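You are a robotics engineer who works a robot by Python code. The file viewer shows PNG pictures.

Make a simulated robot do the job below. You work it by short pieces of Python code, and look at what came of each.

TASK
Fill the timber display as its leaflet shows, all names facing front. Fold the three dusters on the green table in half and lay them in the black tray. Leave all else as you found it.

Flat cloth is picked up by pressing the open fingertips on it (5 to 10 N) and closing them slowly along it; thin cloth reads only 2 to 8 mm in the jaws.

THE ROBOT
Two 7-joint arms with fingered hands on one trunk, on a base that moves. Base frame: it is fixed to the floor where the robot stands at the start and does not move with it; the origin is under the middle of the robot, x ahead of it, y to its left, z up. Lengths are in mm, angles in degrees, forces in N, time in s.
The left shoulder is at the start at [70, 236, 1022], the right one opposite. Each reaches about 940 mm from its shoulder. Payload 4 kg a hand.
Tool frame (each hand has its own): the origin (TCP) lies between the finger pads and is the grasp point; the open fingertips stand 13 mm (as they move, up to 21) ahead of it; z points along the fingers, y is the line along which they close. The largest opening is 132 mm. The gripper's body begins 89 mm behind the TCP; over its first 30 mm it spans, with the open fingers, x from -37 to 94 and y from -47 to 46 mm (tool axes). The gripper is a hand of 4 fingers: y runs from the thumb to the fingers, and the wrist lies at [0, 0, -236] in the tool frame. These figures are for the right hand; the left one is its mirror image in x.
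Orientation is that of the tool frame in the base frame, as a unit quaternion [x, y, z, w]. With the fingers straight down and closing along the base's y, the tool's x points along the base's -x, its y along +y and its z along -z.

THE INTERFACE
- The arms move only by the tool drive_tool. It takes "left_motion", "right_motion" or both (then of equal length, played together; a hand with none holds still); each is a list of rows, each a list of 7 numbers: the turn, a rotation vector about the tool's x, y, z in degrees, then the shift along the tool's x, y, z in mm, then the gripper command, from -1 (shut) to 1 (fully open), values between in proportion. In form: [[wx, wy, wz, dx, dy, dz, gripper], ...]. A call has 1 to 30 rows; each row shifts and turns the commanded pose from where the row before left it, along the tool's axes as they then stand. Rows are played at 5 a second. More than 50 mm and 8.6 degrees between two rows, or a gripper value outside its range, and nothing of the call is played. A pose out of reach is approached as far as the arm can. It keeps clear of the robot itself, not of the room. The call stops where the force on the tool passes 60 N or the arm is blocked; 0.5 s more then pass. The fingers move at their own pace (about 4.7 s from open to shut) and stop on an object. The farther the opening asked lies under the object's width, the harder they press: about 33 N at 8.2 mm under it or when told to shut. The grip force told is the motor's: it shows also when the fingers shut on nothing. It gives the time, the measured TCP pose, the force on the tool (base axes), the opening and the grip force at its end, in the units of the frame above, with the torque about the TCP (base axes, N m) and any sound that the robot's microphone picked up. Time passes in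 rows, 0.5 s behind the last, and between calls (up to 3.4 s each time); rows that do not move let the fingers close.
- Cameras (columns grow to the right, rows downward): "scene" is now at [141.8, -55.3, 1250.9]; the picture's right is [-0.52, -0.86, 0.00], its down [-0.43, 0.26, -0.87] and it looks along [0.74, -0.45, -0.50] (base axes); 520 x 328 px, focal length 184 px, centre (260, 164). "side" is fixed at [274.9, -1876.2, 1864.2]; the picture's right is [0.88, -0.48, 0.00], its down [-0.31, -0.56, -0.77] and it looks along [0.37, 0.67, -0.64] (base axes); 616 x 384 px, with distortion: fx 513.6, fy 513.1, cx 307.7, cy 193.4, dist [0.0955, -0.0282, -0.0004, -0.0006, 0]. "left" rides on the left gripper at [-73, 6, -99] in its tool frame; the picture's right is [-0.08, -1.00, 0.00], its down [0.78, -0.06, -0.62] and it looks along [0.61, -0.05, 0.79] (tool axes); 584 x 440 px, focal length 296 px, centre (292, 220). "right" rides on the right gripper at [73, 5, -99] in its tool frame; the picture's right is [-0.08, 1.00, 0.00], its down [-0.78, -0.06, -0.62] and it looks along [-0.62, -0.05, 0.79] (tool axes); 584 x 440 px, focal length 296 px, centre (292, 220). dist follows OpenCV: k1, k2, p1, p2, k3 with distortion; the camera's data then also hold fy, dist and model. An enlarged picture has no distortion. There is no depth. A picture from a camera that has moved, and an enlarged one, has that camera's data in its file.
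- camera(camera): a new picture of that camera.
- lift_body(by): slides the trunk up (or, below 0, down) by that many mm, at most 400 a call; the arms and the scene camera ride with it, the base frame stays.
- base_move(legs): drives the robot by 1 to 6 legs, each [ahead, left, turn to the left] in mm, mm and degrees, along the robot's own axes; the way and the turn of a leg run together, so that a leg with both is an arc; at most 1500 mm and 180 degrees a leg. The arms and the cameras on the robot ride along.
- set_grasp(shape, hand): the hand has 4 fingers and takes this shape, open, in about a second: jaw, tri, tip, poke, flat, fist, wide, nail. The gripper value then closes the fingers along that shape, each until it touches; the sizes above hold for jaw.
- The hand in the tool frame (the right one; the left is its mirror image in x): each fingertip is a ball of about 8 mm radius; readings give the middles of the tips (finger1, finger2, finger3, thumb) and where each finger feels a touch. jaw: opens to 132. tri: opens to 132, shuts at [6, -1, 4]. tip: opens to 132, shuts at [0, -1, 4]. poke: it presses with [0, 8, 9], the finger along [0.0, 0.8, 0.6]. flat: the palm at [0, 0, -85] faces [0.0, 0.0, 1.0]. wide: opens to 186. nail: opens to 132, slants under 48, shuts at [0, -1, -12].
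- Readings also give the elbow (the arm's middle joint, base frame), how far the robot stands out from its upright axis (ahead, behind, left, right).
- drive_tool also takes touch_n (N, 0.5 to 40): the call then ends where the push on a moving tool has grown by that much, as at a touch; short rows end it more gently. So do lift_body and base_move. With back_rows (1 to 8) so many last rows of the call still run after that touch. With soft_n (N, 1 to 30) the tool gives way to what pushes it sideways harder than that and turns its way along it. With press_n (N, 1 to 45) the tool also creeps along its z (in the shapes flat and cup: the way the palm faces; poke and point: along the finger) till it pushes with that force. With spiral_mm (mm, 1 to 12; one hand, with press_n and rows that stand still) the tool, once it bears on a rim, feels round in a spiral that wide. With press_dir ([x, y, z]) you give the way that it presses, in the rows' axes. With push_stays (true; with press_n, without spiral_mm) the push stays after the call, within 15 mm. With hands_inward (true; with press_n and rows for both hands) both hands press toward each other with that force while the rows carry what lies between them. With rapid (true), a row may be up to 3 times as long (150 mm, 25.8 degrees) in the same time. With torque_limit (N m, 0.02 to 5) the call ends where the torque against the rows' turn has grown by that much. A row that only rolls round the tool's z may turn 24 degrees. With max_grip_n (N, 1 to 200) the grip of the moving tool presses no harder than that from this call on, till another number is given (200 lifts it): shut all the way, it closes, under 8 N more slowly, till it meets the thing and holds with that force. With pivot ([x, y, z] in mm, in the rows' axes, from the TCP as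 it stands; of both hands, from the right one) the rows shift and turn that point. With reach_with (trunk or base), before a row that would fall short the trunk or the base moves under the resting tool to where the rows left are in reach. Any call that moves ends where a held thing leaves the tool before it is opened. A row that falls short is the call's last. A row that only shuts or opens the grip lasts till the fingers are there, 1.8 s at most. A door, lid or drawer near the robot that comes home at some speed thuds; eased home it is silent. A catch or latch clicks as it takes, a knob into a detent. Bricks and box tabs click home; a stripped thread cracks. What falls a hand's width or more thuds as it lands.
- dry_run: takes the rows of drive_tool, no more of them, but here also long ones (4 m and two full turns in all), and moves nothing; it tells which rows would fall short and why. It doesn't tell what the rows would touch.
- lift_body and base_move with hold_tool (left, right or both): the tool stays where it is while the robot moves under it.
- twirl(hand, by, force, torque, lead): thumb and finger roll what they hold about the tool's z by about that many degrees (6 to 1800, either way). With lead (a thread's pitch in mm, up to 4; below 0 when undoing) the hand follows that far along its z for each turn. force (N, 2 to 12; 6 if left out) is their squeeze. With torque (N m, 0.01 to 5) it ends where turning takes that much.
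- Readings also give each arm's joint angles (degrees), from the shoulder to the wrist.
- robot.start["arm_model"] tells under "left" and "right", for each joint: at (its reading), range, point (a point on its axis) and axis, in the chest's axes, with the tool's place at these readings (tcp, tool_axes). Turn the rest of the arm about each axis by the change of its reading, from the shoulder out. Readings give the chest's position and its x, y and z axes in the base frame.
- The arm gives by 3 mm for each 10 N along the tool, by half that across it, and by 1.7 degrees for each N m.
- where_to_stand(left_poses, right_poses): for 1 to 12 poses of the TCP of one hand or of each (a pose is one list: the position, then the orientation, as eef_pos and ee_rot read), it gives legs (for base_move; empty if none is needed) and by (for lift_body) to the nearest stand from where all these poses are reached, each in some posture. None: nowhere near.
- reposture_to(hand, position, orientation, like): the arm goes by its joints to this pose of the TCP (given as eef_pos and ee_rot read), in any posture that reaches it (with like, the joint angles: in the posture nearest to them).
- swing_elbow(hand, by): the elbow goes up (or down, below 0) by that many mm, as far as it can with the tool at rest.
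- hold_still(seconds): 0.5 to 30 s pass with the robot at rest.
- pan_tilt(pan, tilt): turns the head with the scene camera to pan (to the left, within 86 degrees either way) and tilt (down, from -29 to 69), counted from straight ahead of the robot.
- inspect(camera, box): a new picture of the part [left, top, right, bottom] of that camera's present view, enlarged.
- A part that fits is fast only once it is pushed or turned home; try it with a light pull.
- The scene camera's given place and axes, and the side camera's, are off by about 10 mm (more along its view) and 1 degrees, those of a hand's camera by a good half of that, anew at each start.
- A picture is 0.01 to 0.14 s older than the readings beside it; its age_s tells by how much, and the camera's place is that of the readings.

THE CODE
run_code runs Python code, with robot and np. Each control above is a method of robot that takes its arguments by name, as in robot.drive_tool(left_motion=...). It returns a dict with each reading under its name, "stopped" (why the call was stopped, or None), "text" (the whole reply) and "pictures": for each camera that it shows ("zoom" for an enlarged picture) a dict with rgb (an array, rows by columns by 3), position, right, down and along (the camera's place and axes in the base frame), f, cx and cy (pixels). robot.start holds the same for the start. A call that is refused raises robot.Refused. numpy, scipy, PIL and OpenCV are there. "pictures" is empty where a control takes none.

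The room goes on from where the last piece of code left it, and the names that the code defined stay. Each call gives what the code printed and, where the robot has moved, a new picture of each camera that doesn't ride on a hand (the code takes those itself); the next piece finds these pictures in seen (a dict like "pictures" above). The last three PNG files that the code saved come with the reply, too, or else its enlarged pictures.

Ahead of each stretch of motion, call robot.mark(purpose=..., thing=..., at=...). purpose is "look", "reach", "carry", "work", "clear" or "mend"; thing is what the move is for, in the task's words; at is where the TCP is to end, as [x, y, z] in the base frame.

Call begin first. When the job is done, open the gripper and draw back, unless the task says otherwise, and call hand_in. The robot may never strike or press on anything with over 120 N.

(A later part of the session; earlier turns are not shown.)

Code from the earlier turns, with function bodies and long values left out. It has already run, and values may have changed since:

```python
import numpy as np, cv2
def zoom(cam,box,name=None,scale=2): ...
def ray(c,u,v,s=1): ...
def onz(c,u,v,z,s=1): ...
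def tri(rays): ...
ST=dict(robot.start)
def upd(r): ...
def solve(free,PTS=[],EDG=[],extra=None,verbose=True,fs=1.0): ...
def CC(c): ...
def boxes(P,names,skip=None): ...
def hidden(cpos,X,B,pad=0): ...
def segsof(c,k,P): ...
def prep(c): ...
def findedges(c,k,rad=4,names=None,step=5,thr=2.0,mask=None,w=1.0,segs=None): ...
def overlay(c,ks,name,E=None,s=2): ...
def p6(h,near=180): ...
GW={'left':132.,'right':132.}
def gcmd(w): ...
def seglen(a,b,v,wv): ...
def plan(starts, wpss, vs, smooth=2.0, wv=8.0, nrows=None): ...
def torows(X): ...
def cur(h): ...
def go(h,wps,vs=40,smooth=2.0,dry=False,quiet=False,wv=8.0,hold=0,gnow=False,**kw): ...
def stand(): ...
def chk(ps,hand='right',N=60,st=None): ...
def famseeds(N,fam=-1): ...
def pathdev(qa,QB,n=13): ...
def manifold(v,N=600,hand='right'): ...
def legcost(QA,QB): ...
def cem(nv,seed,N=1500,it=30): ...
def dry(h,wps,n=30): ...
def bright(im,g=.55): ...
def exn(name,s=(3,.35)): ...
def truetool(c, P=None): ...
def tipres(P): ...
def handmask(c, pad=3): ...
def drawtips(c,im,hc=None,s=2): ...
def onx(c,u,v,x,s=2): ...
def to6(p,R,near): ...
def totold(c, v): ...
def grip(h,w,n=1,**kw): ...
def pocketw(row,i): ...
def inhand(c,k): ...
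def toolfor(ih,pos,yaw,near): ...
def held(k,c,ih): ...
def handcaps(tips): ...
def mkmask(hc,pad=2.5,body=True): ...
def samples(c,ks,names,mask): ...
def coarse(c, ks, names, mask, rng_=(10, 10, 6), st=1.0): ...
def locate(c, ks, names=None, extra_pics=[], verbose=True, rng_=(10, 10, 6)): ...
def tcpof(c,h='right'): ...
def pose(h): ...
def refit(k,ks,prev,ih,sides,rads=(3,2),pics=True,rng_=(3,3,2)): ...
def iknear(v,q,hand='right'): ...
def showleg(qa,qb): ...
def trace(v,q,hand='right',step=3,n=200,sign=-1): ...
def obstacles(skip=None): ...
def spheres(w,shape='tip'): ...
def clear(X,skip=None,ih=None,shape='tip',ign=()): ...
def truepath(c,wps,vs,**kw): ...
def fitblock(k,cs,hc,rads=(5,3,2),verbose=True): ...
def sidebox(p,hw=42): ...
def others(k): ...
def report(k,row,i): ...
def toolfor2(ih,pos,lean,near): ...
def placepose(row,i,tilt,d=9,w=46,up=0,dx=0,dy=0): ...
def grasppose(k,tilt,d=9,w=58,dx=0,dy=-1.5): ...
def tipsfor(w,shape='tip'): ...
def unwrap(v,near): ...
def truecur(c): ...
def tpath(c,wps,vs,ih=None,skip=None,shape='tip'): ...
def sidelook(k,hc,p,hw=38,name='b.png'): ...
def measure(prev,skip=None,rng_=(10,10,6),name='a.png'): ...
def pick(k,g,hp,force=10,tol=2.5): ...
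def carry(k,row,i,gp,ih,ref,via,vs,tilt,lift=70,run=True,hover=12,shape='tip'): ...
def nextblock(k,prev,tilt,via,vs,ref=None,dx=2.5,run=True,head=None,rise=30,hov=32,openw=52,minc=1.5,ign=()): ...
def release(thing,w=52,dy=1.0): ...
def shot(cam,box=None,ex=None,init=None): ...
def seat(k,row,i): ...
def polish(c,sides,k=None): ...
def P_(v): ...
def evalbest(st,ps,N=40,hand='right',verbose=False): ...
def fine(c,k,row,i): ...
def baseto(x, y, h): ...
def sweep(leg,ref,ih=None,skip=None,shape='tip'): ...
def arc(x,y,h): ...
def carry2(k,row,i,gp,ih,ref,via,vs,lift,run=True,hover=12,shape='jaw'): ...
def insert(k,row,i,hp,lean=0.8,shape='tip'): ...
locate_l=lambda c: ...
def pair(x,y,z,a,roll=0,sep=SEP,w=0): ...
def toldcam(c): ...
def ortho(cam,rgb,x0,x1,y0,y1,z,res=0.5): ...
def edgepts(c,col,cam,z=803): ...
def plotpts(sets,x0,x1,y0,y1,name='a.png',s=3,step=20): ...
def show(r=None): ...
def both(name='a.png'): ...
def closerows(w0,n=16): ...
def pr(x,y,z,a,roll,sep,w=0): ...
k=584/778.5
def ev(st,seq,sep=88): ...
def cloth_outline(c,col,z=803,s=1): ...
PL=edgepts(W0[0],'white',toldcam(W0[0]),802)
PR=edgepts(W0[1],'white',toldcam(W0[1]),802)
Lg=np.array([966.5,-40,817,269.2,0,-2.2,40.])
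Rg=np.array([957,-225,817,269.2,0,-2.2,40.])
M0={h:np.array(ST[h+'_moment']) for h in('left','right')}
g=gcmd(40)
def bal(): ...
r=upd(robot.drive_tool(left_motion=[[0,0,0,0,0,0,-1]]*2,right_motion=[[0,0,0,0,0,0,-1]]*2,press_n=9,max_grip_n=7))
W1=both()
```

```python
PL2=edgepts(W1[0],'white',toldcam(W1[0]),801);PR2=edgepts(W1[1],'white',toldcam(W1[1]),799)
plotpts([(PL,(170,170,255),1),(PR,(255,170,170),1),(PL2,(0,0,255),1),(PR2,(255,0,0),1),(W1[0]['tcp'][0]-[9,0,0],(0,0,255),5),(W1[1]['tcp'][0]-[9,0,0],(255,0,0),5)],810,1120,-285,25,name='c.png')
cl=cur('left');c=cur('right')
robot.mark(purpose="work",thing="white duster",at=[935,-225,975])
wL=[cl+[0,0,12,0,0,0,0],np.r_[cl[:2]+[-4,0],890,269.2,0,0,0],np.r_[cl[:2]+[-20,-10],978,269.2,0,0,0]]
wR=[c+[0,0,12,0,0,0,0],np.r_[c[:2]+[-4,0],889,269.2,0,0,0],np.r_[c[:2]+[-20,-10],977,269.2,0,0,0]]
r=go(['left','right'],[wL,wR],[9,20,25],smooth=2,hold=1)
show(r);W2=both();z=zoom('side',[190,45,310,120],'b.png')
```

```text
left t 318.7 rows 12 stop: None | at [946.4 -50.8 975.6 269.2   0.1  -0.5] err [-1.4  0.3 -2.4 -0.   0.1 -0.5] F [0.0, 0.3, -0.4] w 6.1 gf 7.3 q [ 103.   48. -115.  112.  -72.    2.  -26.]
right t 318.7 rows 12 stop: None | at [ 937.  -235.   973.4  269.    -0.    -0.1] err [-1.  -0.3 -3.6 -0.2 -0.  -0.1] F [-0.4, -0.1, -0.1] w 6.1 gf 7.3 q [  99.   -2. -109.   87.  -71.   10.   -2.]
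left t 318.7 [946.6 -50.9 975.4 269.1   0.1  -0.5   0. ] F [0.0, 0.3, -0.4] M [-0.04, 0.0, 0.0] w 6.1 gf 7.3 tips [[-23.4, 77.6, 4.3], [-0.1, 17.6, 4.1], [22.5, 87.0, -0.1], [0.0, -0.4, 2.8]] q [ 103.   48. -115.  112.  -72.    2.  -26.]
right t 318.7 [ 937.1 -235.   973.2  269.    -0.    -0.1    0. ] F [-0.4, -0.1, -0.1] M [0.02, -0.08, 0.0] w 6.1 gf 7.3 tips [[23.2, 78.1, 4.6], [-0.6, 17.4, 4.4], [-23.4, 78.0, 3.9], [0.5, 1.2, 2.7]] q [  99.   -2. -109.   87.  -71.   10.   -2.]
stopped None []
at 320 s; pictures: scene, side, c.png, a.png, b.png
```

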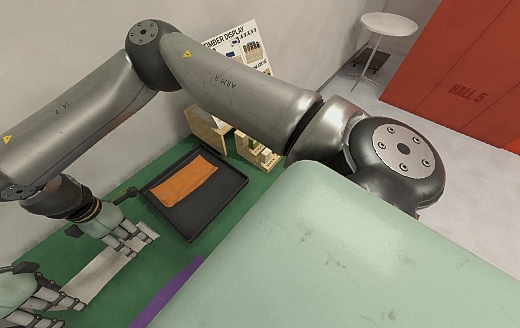

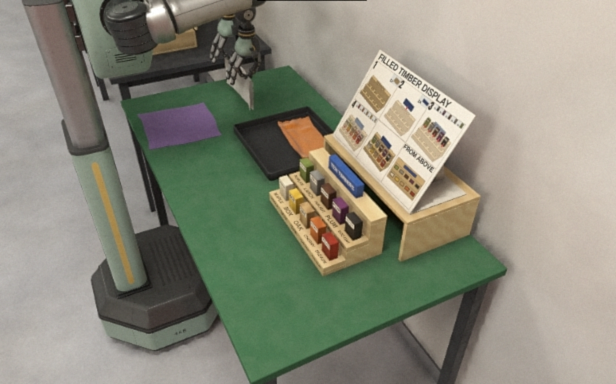

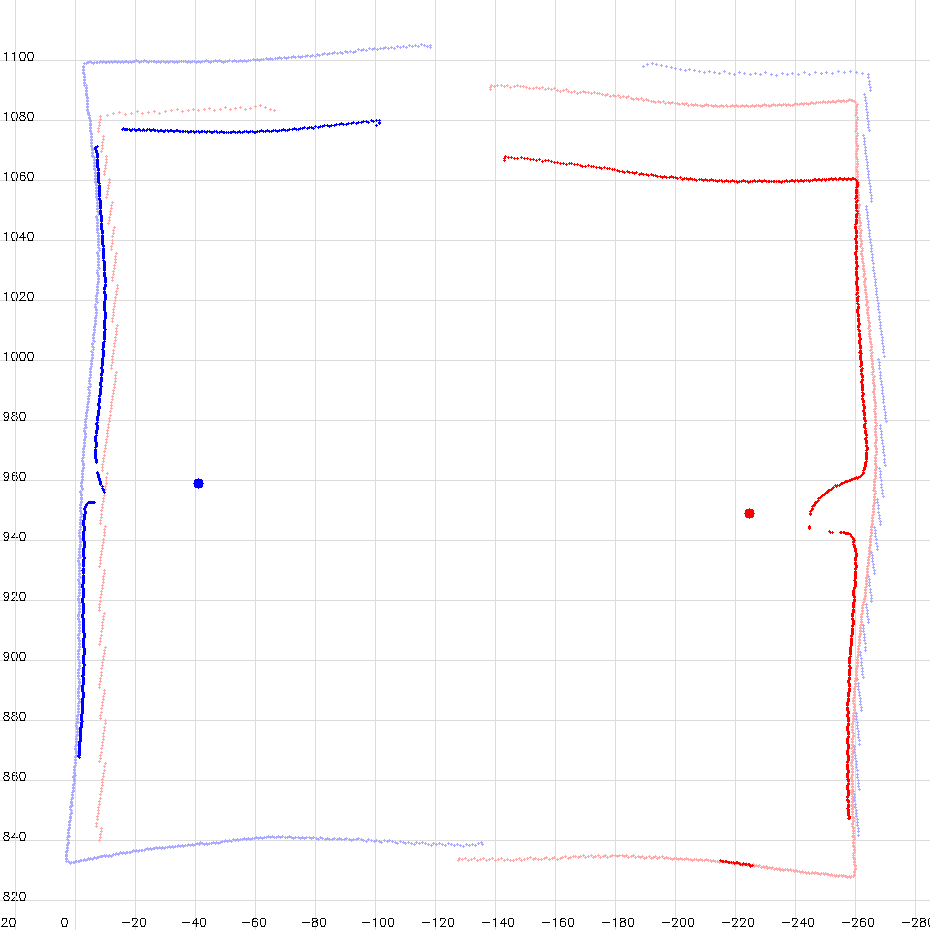

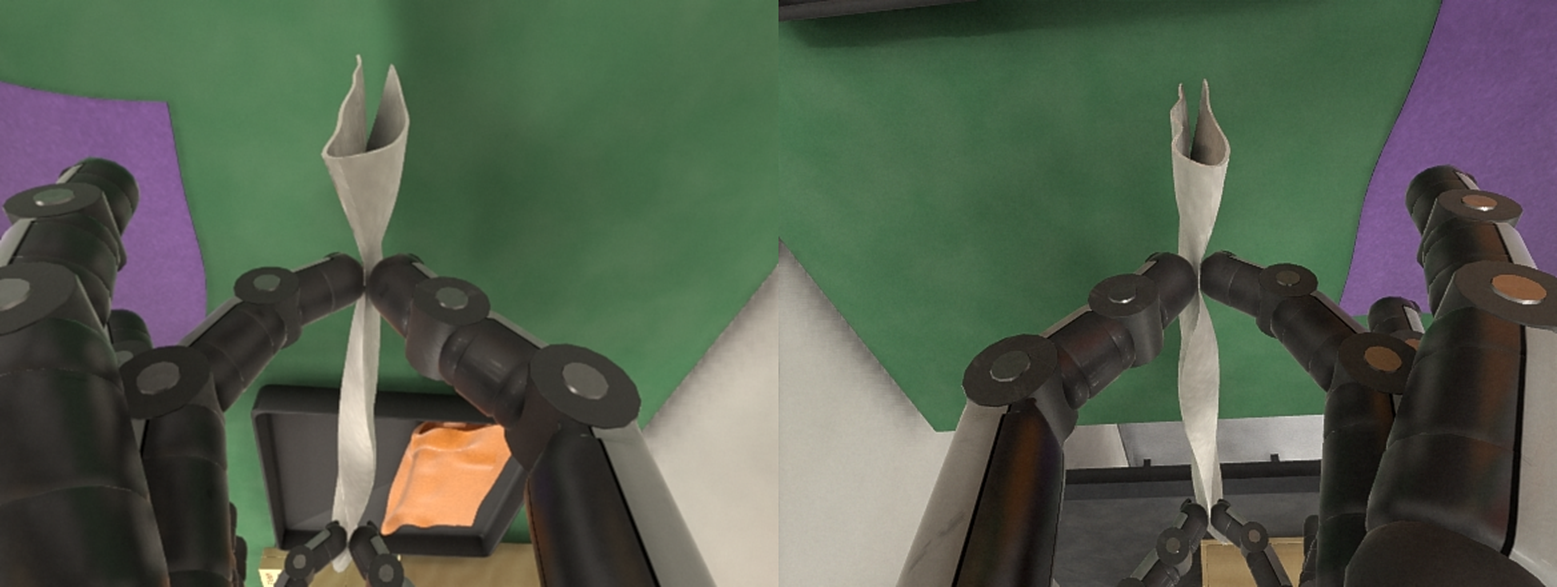

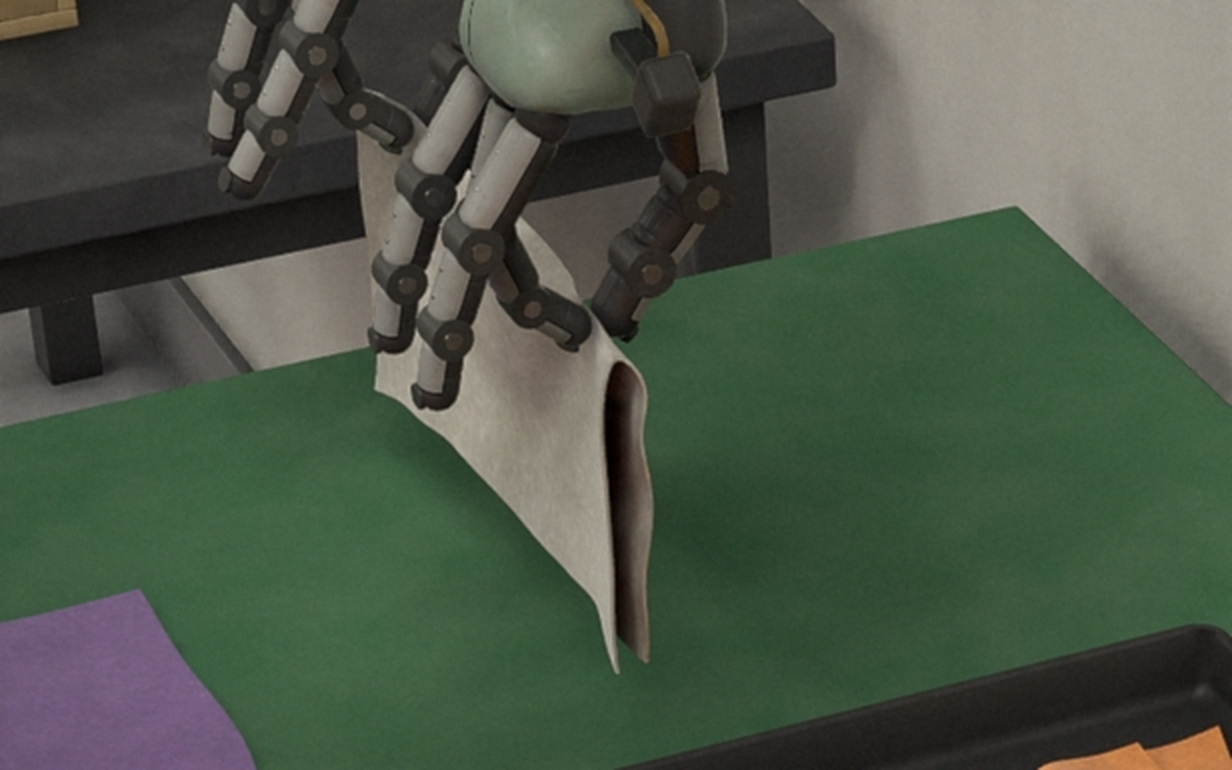

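```python
cl=cur('left');c=cur('right')
S1=shot('side',[190,45,310,120]);R1=W2[1]
print('near R',tri([ray(CC(S1),618,673,2),ray(CC(R1),(1205-778.5)*k,79*k)]),'far R',tri([ray(CC(S1),648,662,2),ray(CC(R1),(1181-778.5)*k,83*k)]))
OFF={'left':np.array([3,0,0.]),'right':np.array([-6,4,-2.5])}
sep=np.linalg.norm((cl[:2]-OFF['left'][:2])-(c[:2]-OFF['right'][:2]))/2;print(sep)
seq=[(905,-330,984,-1.3,0),(868,-462,982,-1.6,0),(866,-462,952,-1.6,0),(880,-462,926,-1.6,-1),(926,-463,876,-1.6,-3),(969,-464,837,-1.6,-5),(992,-465,838,-1.6,-3)]
W=[pr(*s,sep) for s in seq]
X=plan([pair(*seq[0],sep)[1]],[[pair(*s,sep)[1] for s in seq[1:]]],30,nrows=90)[0];print(clear(X,shape='tip'))
Xs=go(['left','right'],[[w[0] for w in W],[w[1] for w in W]],[35,30,12,12,13,12,8],dry=True)
```

```text
near R (array([ 916.1, -271.3,  851.4]), [1.7, 1.7]) far R (array([ 928.4, -270.8,  852.3]), [1.8, 1.8])
94.06025338625963
[(18.0, 'camera', 'riser', 90), (23.4, 'f2', 'table', 85), (23.8, 'thumb', 'table', 85)]
30 rows; every row is in reach
left fingertips at the last pose, as now bent (base frame): [[921.0, -345.0, 838.0], [981.0, -369.0, 835.0], [911.0, -390.0, 842.0], [999.0, -370.0, 836.0]]
right fingertips at the last pose, as now bent (base frame): [[906.0, -576.0, 835.0], [966.0, -554.0, 832.0], [907.0, -530.0, 835.0], [983.0, -555.0, 833.0]]
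at 320 s; pictures: scene, side, 892_zoom.png
```

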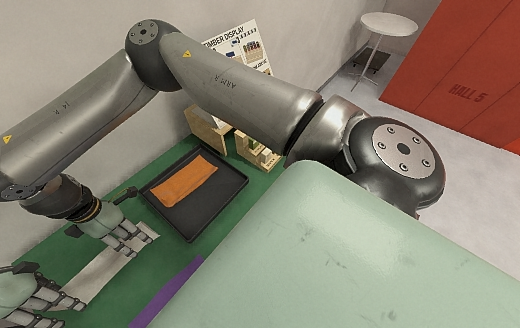

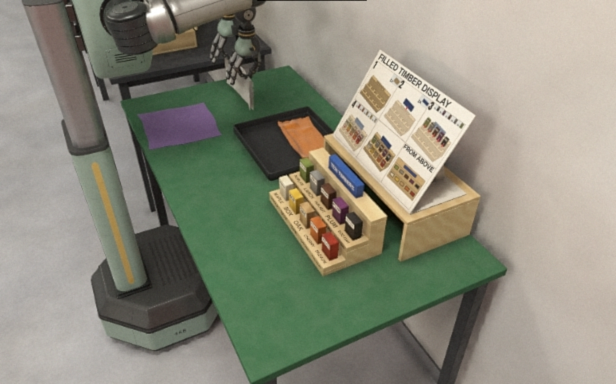

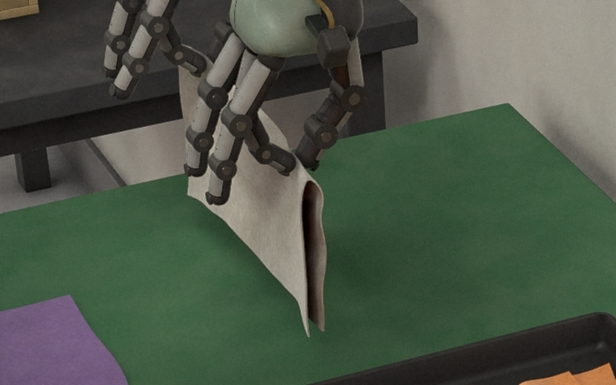

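```python
robot.mark(purpose="carry",thing="white duster",at=[float(x) for x in W[5][1][:3]])
r=go(['left','right'],[[w[0] for w in W[:3]],[w[1] for w in W[:3]]],[32,28,12],smooth=3)
show(r);W3=both();z=zoom('side',[200,85,320,175],'b.png')
```

```text
left t 324.1 rows 17 stop: None | at [ 871.6 -367.4  951.8  268.2   -0.1    0.1] err [ 0.   0.6 -0.2 -0.2 -0.1  0.1] F [0.2, 0.2, 0.0] w 6.1 gf 6.9 q [  98.   -1. -111.  100.  -67.    4.   11.]
right t 324.1 rows 17 stop: None | at [ 857.7 -552.2  948.6  268.6    0.2   -0. ] err [ 0.3 -0.2 -0.9  0.2  0.2 -0. ] F [-0.7, 0.0, -0.1] w 6.1 gf 6.8 q [ 103.   50. -121.  124.  -68.   -5.  -21.]
left t 324.1 [ 871.5 -367.5  951.7  268.2   -0.     0.1    0. ] F [0.2, 0.2, 0.0] M [-0.05, 0.03, 0.0] w 6.1 gf 6.9 tips [[-23.4, 77.6, 4.3], [-0.1, 17.6, 4.1], [22.5, 87.0, -0.1], [0.0, -0.4, 2.8]] q [  98.   -1. -111.  100.  -67.    4.   11.]
right t 324.1 [ 857.8 -552.2  948.6  268.6    0.2   -0.     0. ] F [-0.7, 0.0, -0.1] M [0.02, -0.13, 0.01] w 6.1 gf 6.8 tips [[23.2, 78.1, 4.6], [-0.6, 17.4, 4.4], [-23.4, 78.0, 3.9], [0.5, 1.2, 2.7]] q [ 103.   50. -121.  124.  -68.   -5.  -21.]
stopped None []
at 324 s; pictures: scene, side, a.png, b.png
```

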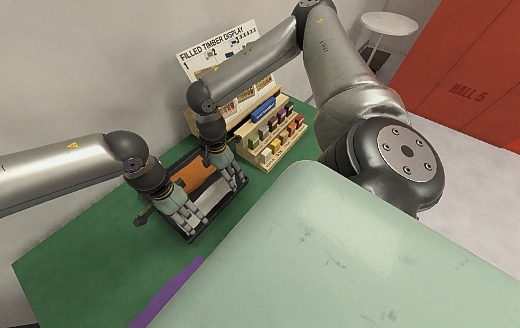

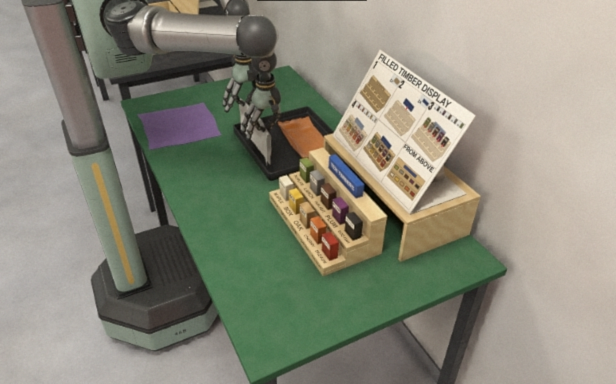

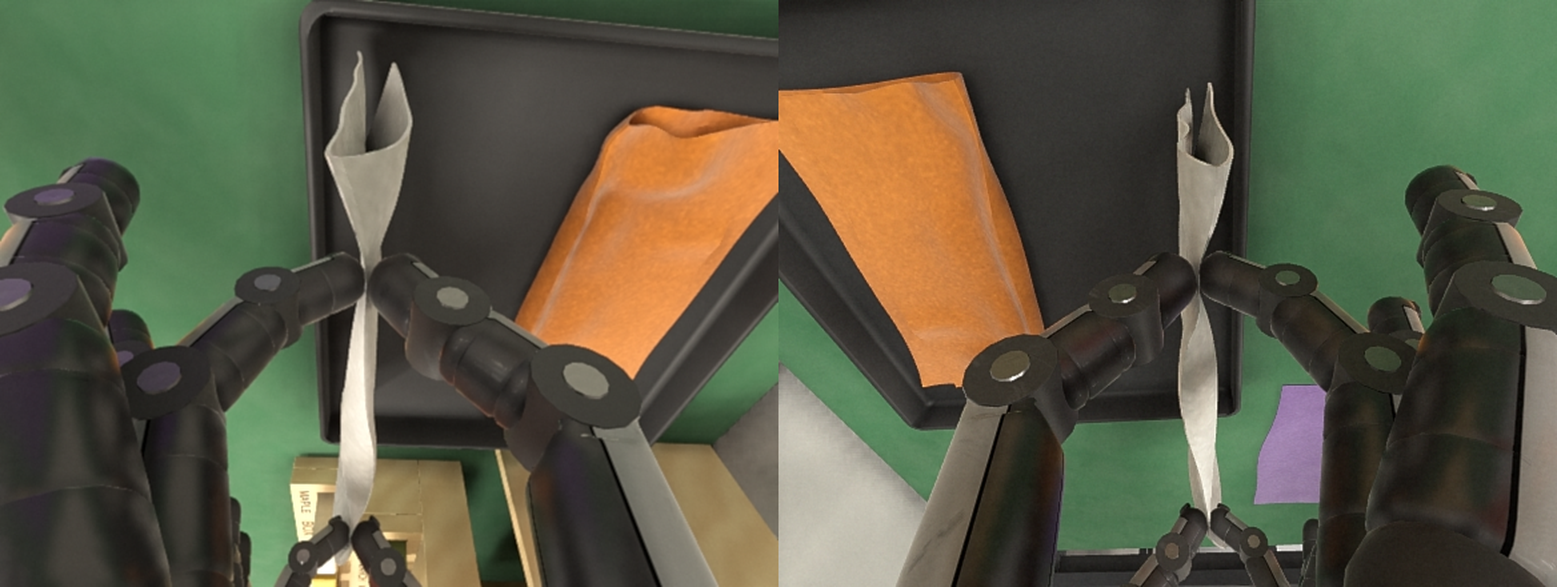

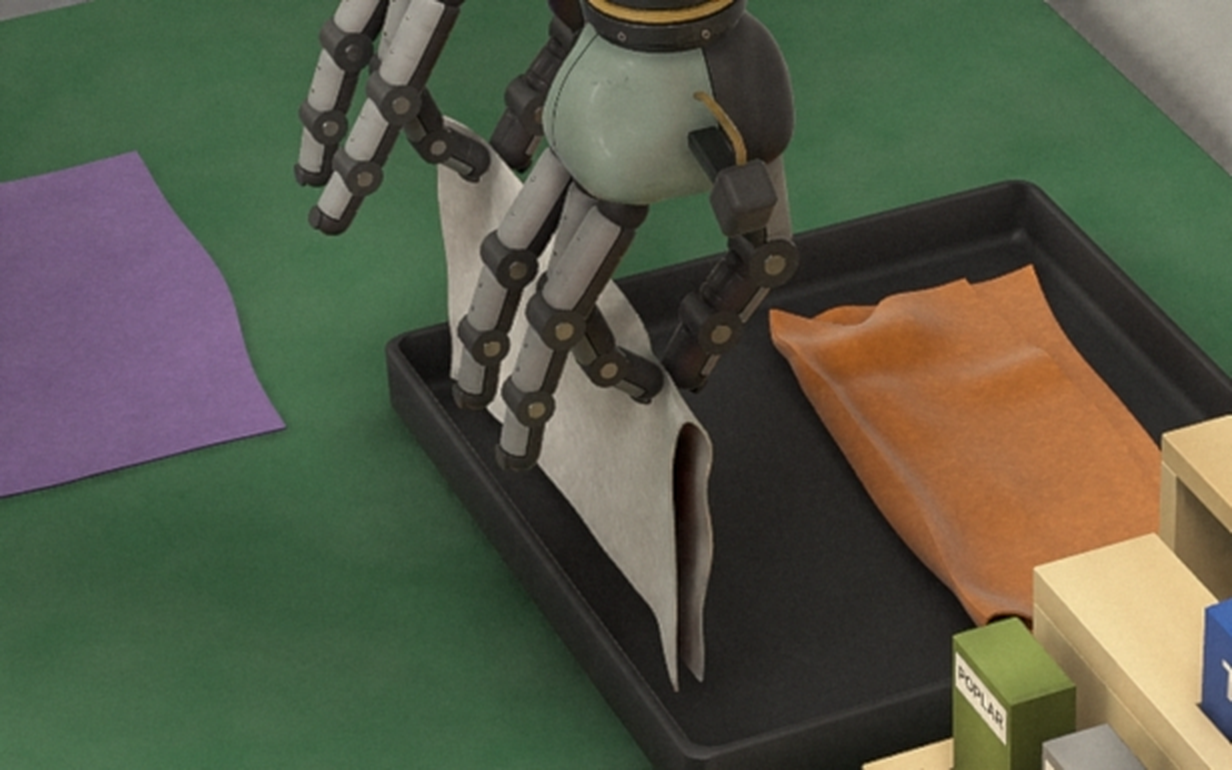

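```python
seq=[(879,-465,928,-1.6,-1),(925,-466,878,-1.6,-3),(967,-467,838,-1.6,-5)]
W=[pr(*s,sep) for s in seq]
r=go(['left','right'],[[w[0] for w in W],[w[1] for w in W]],[11,13,12],smooth=1.5)
show(r);W4=both();z=zoom('side',[220,90,340,165],'b.png')
```

```text
left t 327.8 rows 15 stop: None | at [ 973.5 -372.4  838.1  268.6    0.3   -4.7] err [0.9 0.6 0.1 0.2 0.3 0.3] F [0.3, -0.5, 0.0] w 6.1 gf 7.3 q [  85.  -10. -124.   60.  -60.   16.  -14.]
right t 327.8 rows 15 stop: None | at [ 958.4 -557.2  836.   268.2   -0.1   -4.9] err [-0.  -0.2  0.5 -0.2 -0.1  0.1] F [-0.3, -0.1, 0.3] w 6.1 gf 7.6 q [  88.   34. -122.   87.  -60.    4.  -38.]
left t 327.8 [ 973.5 -372.4  838.1  268.6    0.3   -4.7    0. ] F [0.3, -0.5, 0.0] M [0.01, 0.05, 0.01] w 6.1 gf 7.3 tips [[-23.4, 77.6, 4.3], [-0.1, 17.6, 4.1], [22.5, 87.0, -0.1], [0.0, -0.4, 2.8]] q [  85.  -10. -124.   60.  -60.   16.  -14.]
right t 327.8 [ 958.4 -557.2  836.   268.2   -0.1   -4.9    0. ] F [-0.3, -0.1, 0.3] M [0.08, -0.08, -0.01] w 6.1 gf 7.6 tips [[23.2, 78.1, 4.6], [-0.6, 17.4, 4.4], [-23.4, 78.0, 3.9], [0.5, 1.2, 2.7]] q [  88.   34. -122.   87.  -60.    4.  -38.]
stopped None []
at 328 s; pictures: scene, side, a.png, b.png
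```

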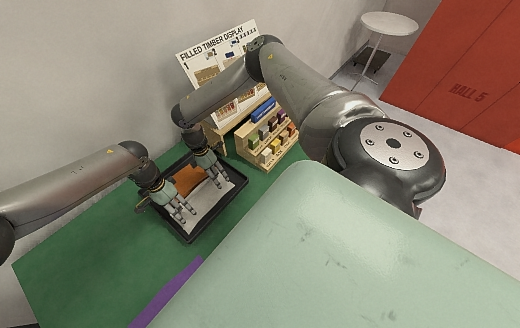

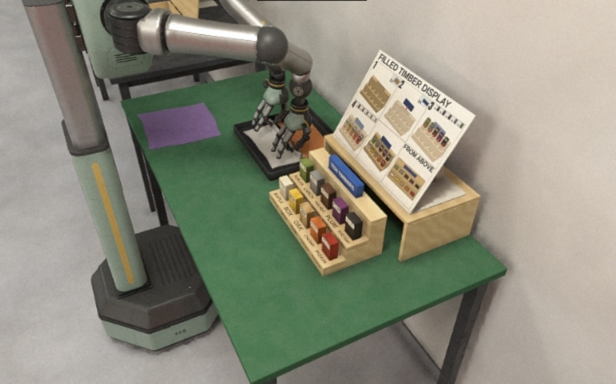

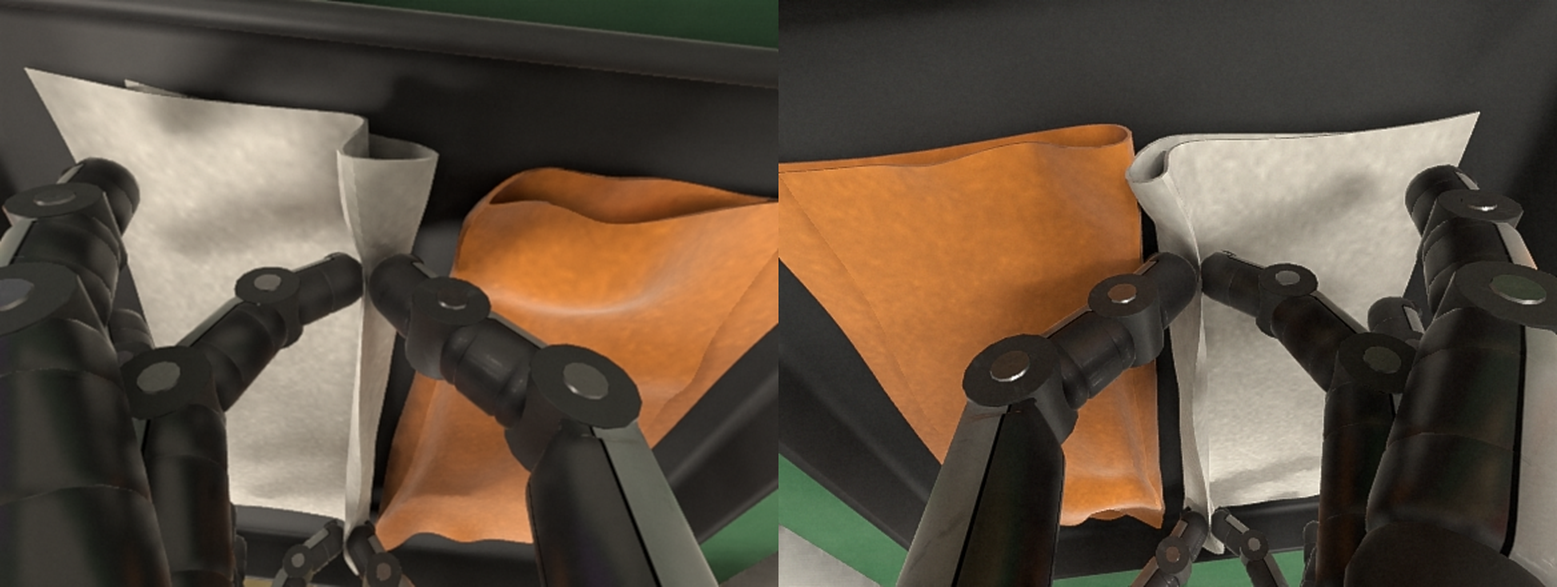

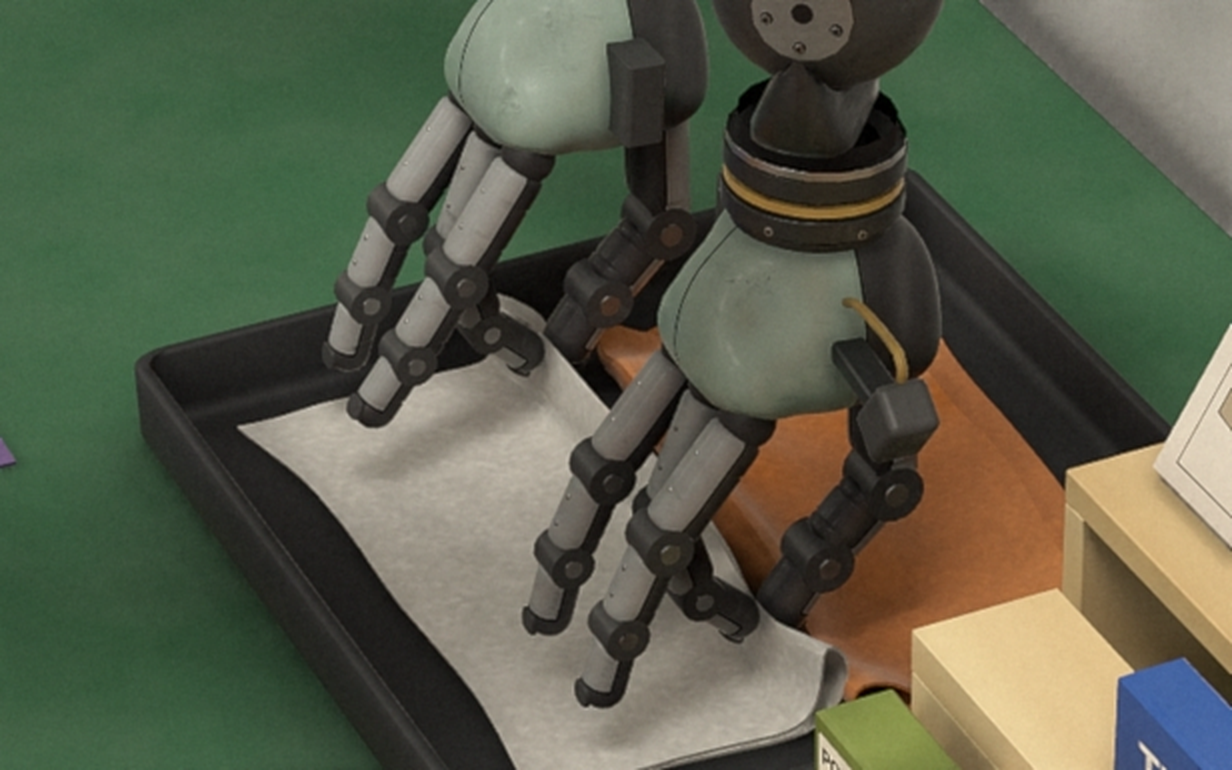

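```python
tl,tr_=toldcam(W4[0]),toldcam(W4[1])
print('L top',onz(tl,25*k,69*k,807).round(),'L bot',onz(tl,125*k,80*k,806).round(),'L top bend',onz(tl,362*k,117*k,812).round(),'belly',onz(tl,437*k,155*k,825).round())
print('R top',onz(tr_,(1479-778.5)*k,112*k,804).round(),'R bot last seen',onz(tr_,(1350-778.5)*k,133*k,803).round())
a=zoom('left',[0,20,350,200],'a.png');b=zoom('right',[230,40,584,220],'b.png');z=zoom('side',[255,130,325,180],'c.png')
```

```text
L top [ 859. -328.  807.] L bot [ 888. -329.  806.] L top bend [ 961. -333.  812.] belly [ 983. -338.  825.]
R top [ 847. -587.  804.] R bot last seen [ 890. -586.  803.]
at 328 s; pictures: a.png, b.png, c.png
```

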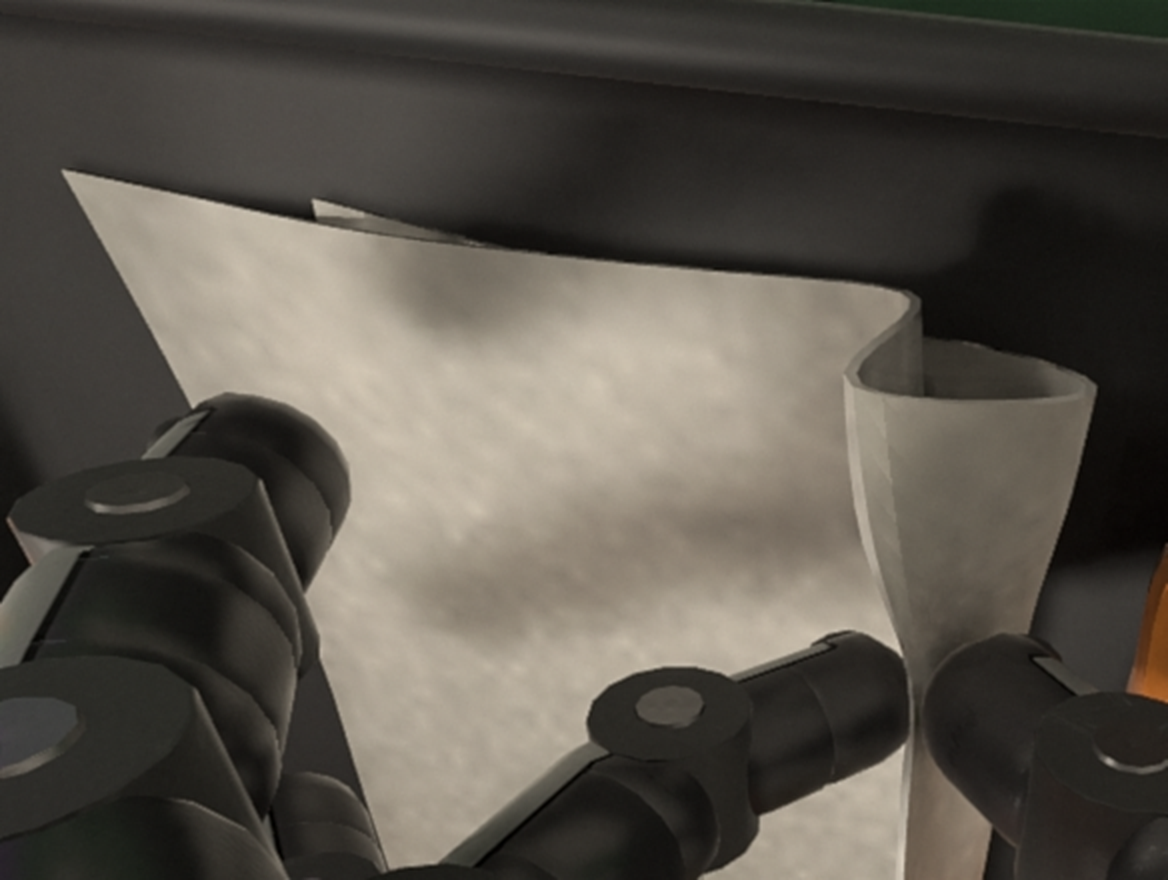

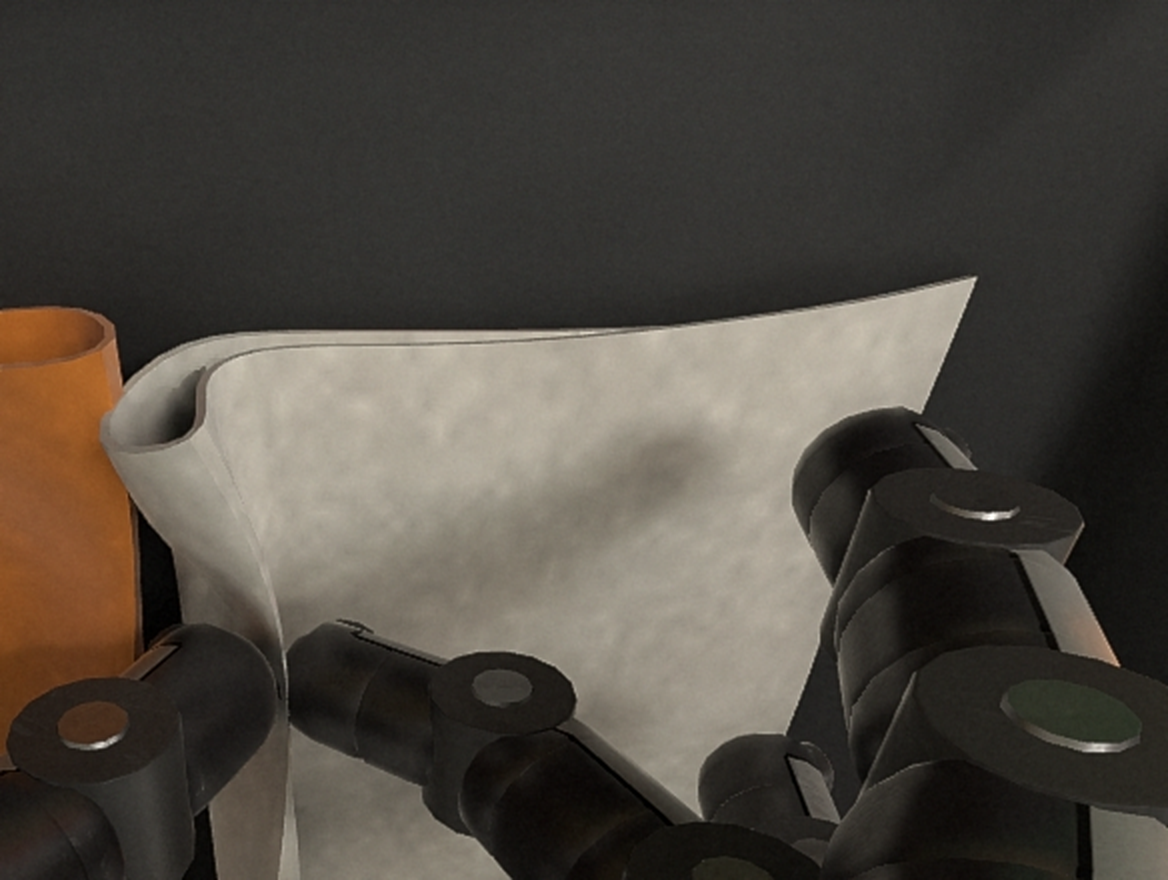

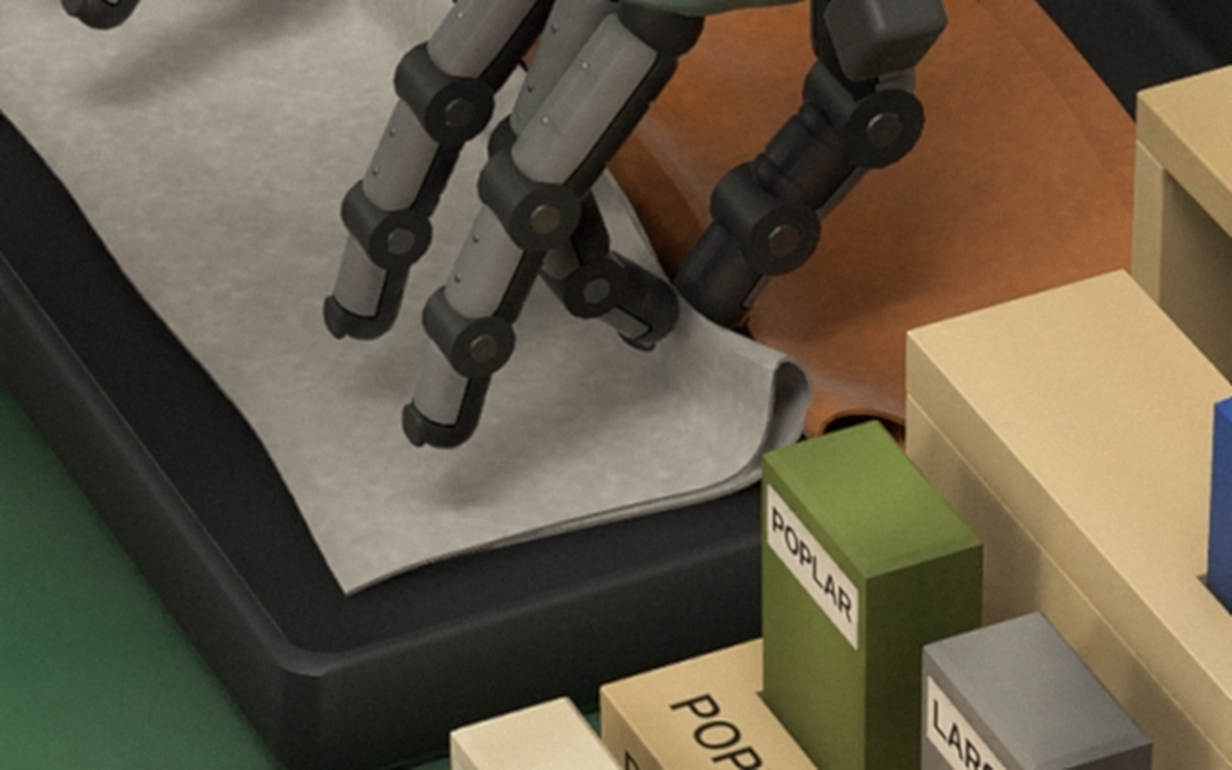

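```python
robot.mark(purpose="mend",thing="white duster",at=[890,-557,920])
seq=[(925,-467,878,-1.6,-3),(862,-467,930,-1.6,0),(872,-467,923,-1.6,0),(896,-467,920,-1.6,-1)]
W=[pr(*s,sep) for s in seq]
r=go(['left','right'],[[w[0] for w in W],[w[1] for w in W]],[18,18,8,10],smooth=1.2)
show(r);W4=both();z=zoom('side',[220,90,340,180],'b.png')
```

```text
left t 330.9 rows 13 stop: None | at [ 901.1 -372.5  920.3  268.2   -0.3   -1.2] err [-0.5  0.5  0.3 -0.2 -0.3 -0.2] F [0.2, 0.0, 0.0] w 6.1 gf 7.0 q [  95.   -2. -114.   90.  -65.    6.    4.]
right t 330.9 rows 13 stop: None | at [ 887.2 -556.9  917.3  268.4    0.3   -1.1] err [-0.2  0.2 -0.2  0.   0.3 -0.1] F [-0.7, 0.1, 0.2] w 6.1 gf 7.1 q [  99.   47. -121.  114.  -65.   -4.  -27.]
left t 330.9 [ 901.2 -372.6  920.3  268.2   -0.3   -1.2    0. ] F [0.2, 0.0, 0.0] M [-0.01, 0.03, -0.01] w 6.1 gf 7.0 tips [[-23.4, 77.6, 4.3], [-0.1, 17.6, 4.1], [22.5, 87.0, -0.1], [0.0, -0.4, 2.8]] q [  95.   -2. -114.   90.  -65.    6.    4.]
right t 330.9 [ 887.2 -556.9  917.3  268.4    0.3   -1.1    0. ] F [-0.7, 0.1, 0.2] M [0.0, -0.13, 0.0] w 6.1 gf 7.1 tips [[23.2, 78.1, 4.6], [-0.6, 17.4, 4.4], [-23.4, 78.0, 3.9], [0.5, 1.2, 2.7]] q [  99.   47. -121.  114.  -65.   -4.  -27.]
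stopped None []
at 331 s; pictures: scene, side, a.png, b.png
```

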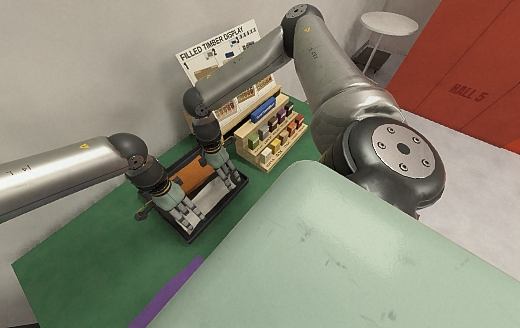

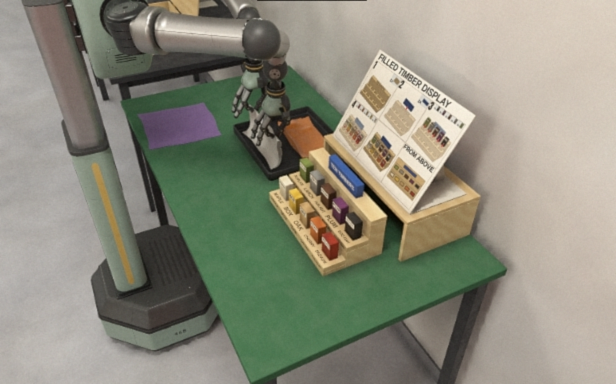

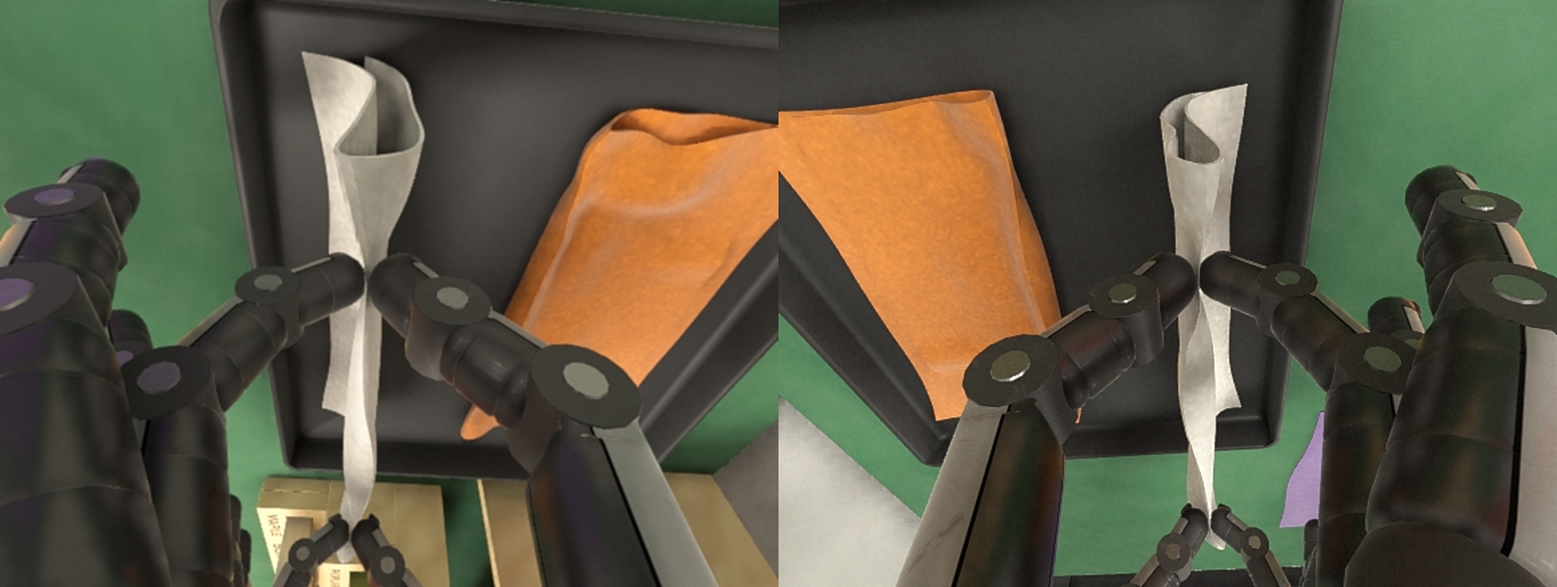

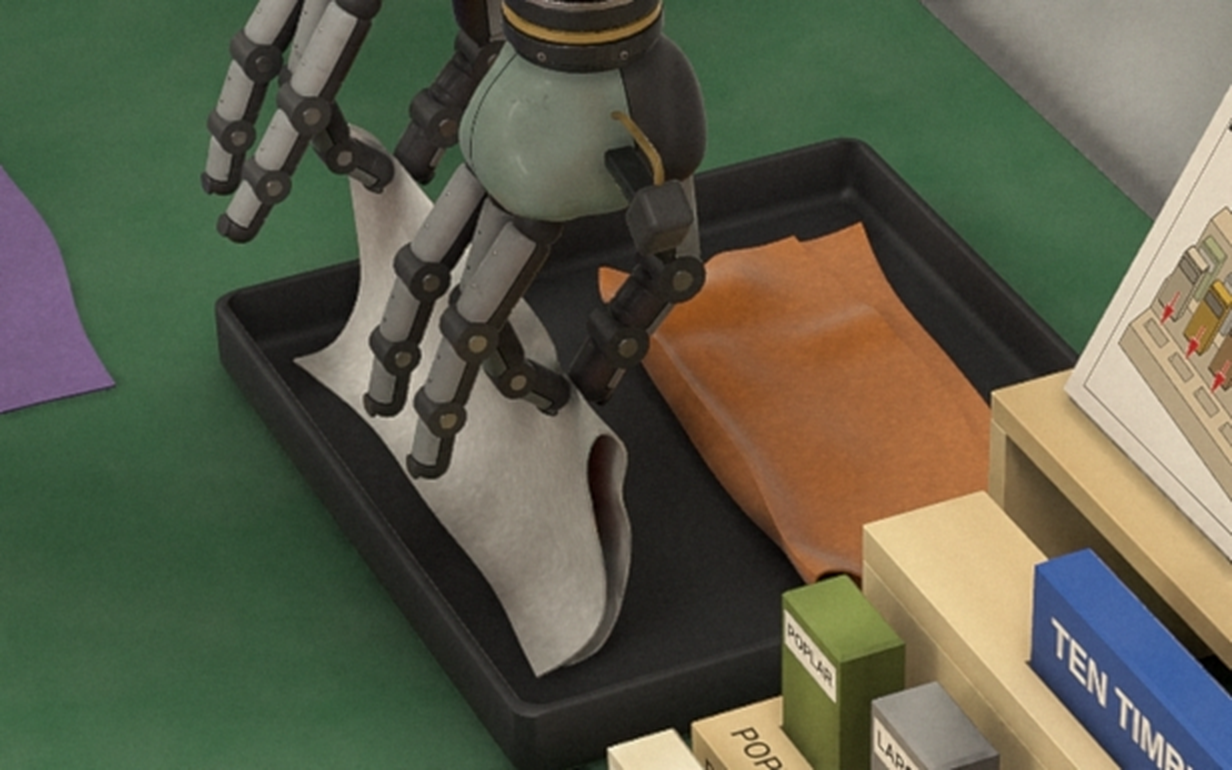

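```python
robot.mark(purpose="carry",thing="white duster",at=[975,-557,842])
seq=[(944,-467,880,-2.4,-5),(984,-467,846,-3.2,-9)]
W=[pr(*s,sep) for s in seq]
r=go(['left','right'],[[w[0] for w in W],[w[1] for w in W]],[13,11],smooth=1.5)
show(r);W4=both();z=zoom('side',[220,90,340,175],'b.png')
```

```text
left t 334.4 rows 12 stop: None | at [ 993.5 -373.1  845.9  266.7    0.3   -8.9] err [ 1.2 -0.  -0.1 -0.1  0.3  0.1] F [0.2, 0.0, -0.2] w 6.1 gf 7.0 q [  84.  -15. -126.   46.  -64.   26.  -24.]
right t 334.4 rows 12 stop: None | at [ 972.8 -557.5  843.3  266.8   -0.5   -9.1] err [ 0.1 -0.6 -0.2  0.  -0.5 -0.1] F [-0.7, 0.4, -0.7] w 6.1 gf 7.1 q [  89.   30. -124.   79.  -62.   12.  -39.]
left t 334.4 [ 993.5 -373.1  845.9  266.7    0.3   -8.9    0. ] F [0.2, 0.0, -0.2] M [-0.06, 0.04, 0.01] w 6.1 gf 7.0 tips [[-23.4, 77.6, 4.3], [-0.1, 17.6, 4.1], [22.5, 87.0, -0.1], [0.0, -0.4, 2.8]] q [  84.  -15. -126.   46.  -64.   26.  -24.]
right t 334.4 [ 972.8 -557.5  843.3  266.8   -0.5   -9.1    0. ] F [-0.7, 0.4, -0.7] M [0.0, -0.12, -0.01] w 6.1 gf 7.1 tips [[23.2, 78.1, 4.6], [-0.6, 17.4, 4.4], [-23.4, 78.0, 3.9], [0.5, 1.2, 2.7]] q [  89.   30. -124.   79.  -62.   12.  -39.]
stopped None []
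at 334 s; pictures: scene, side, a.png, b.png
```

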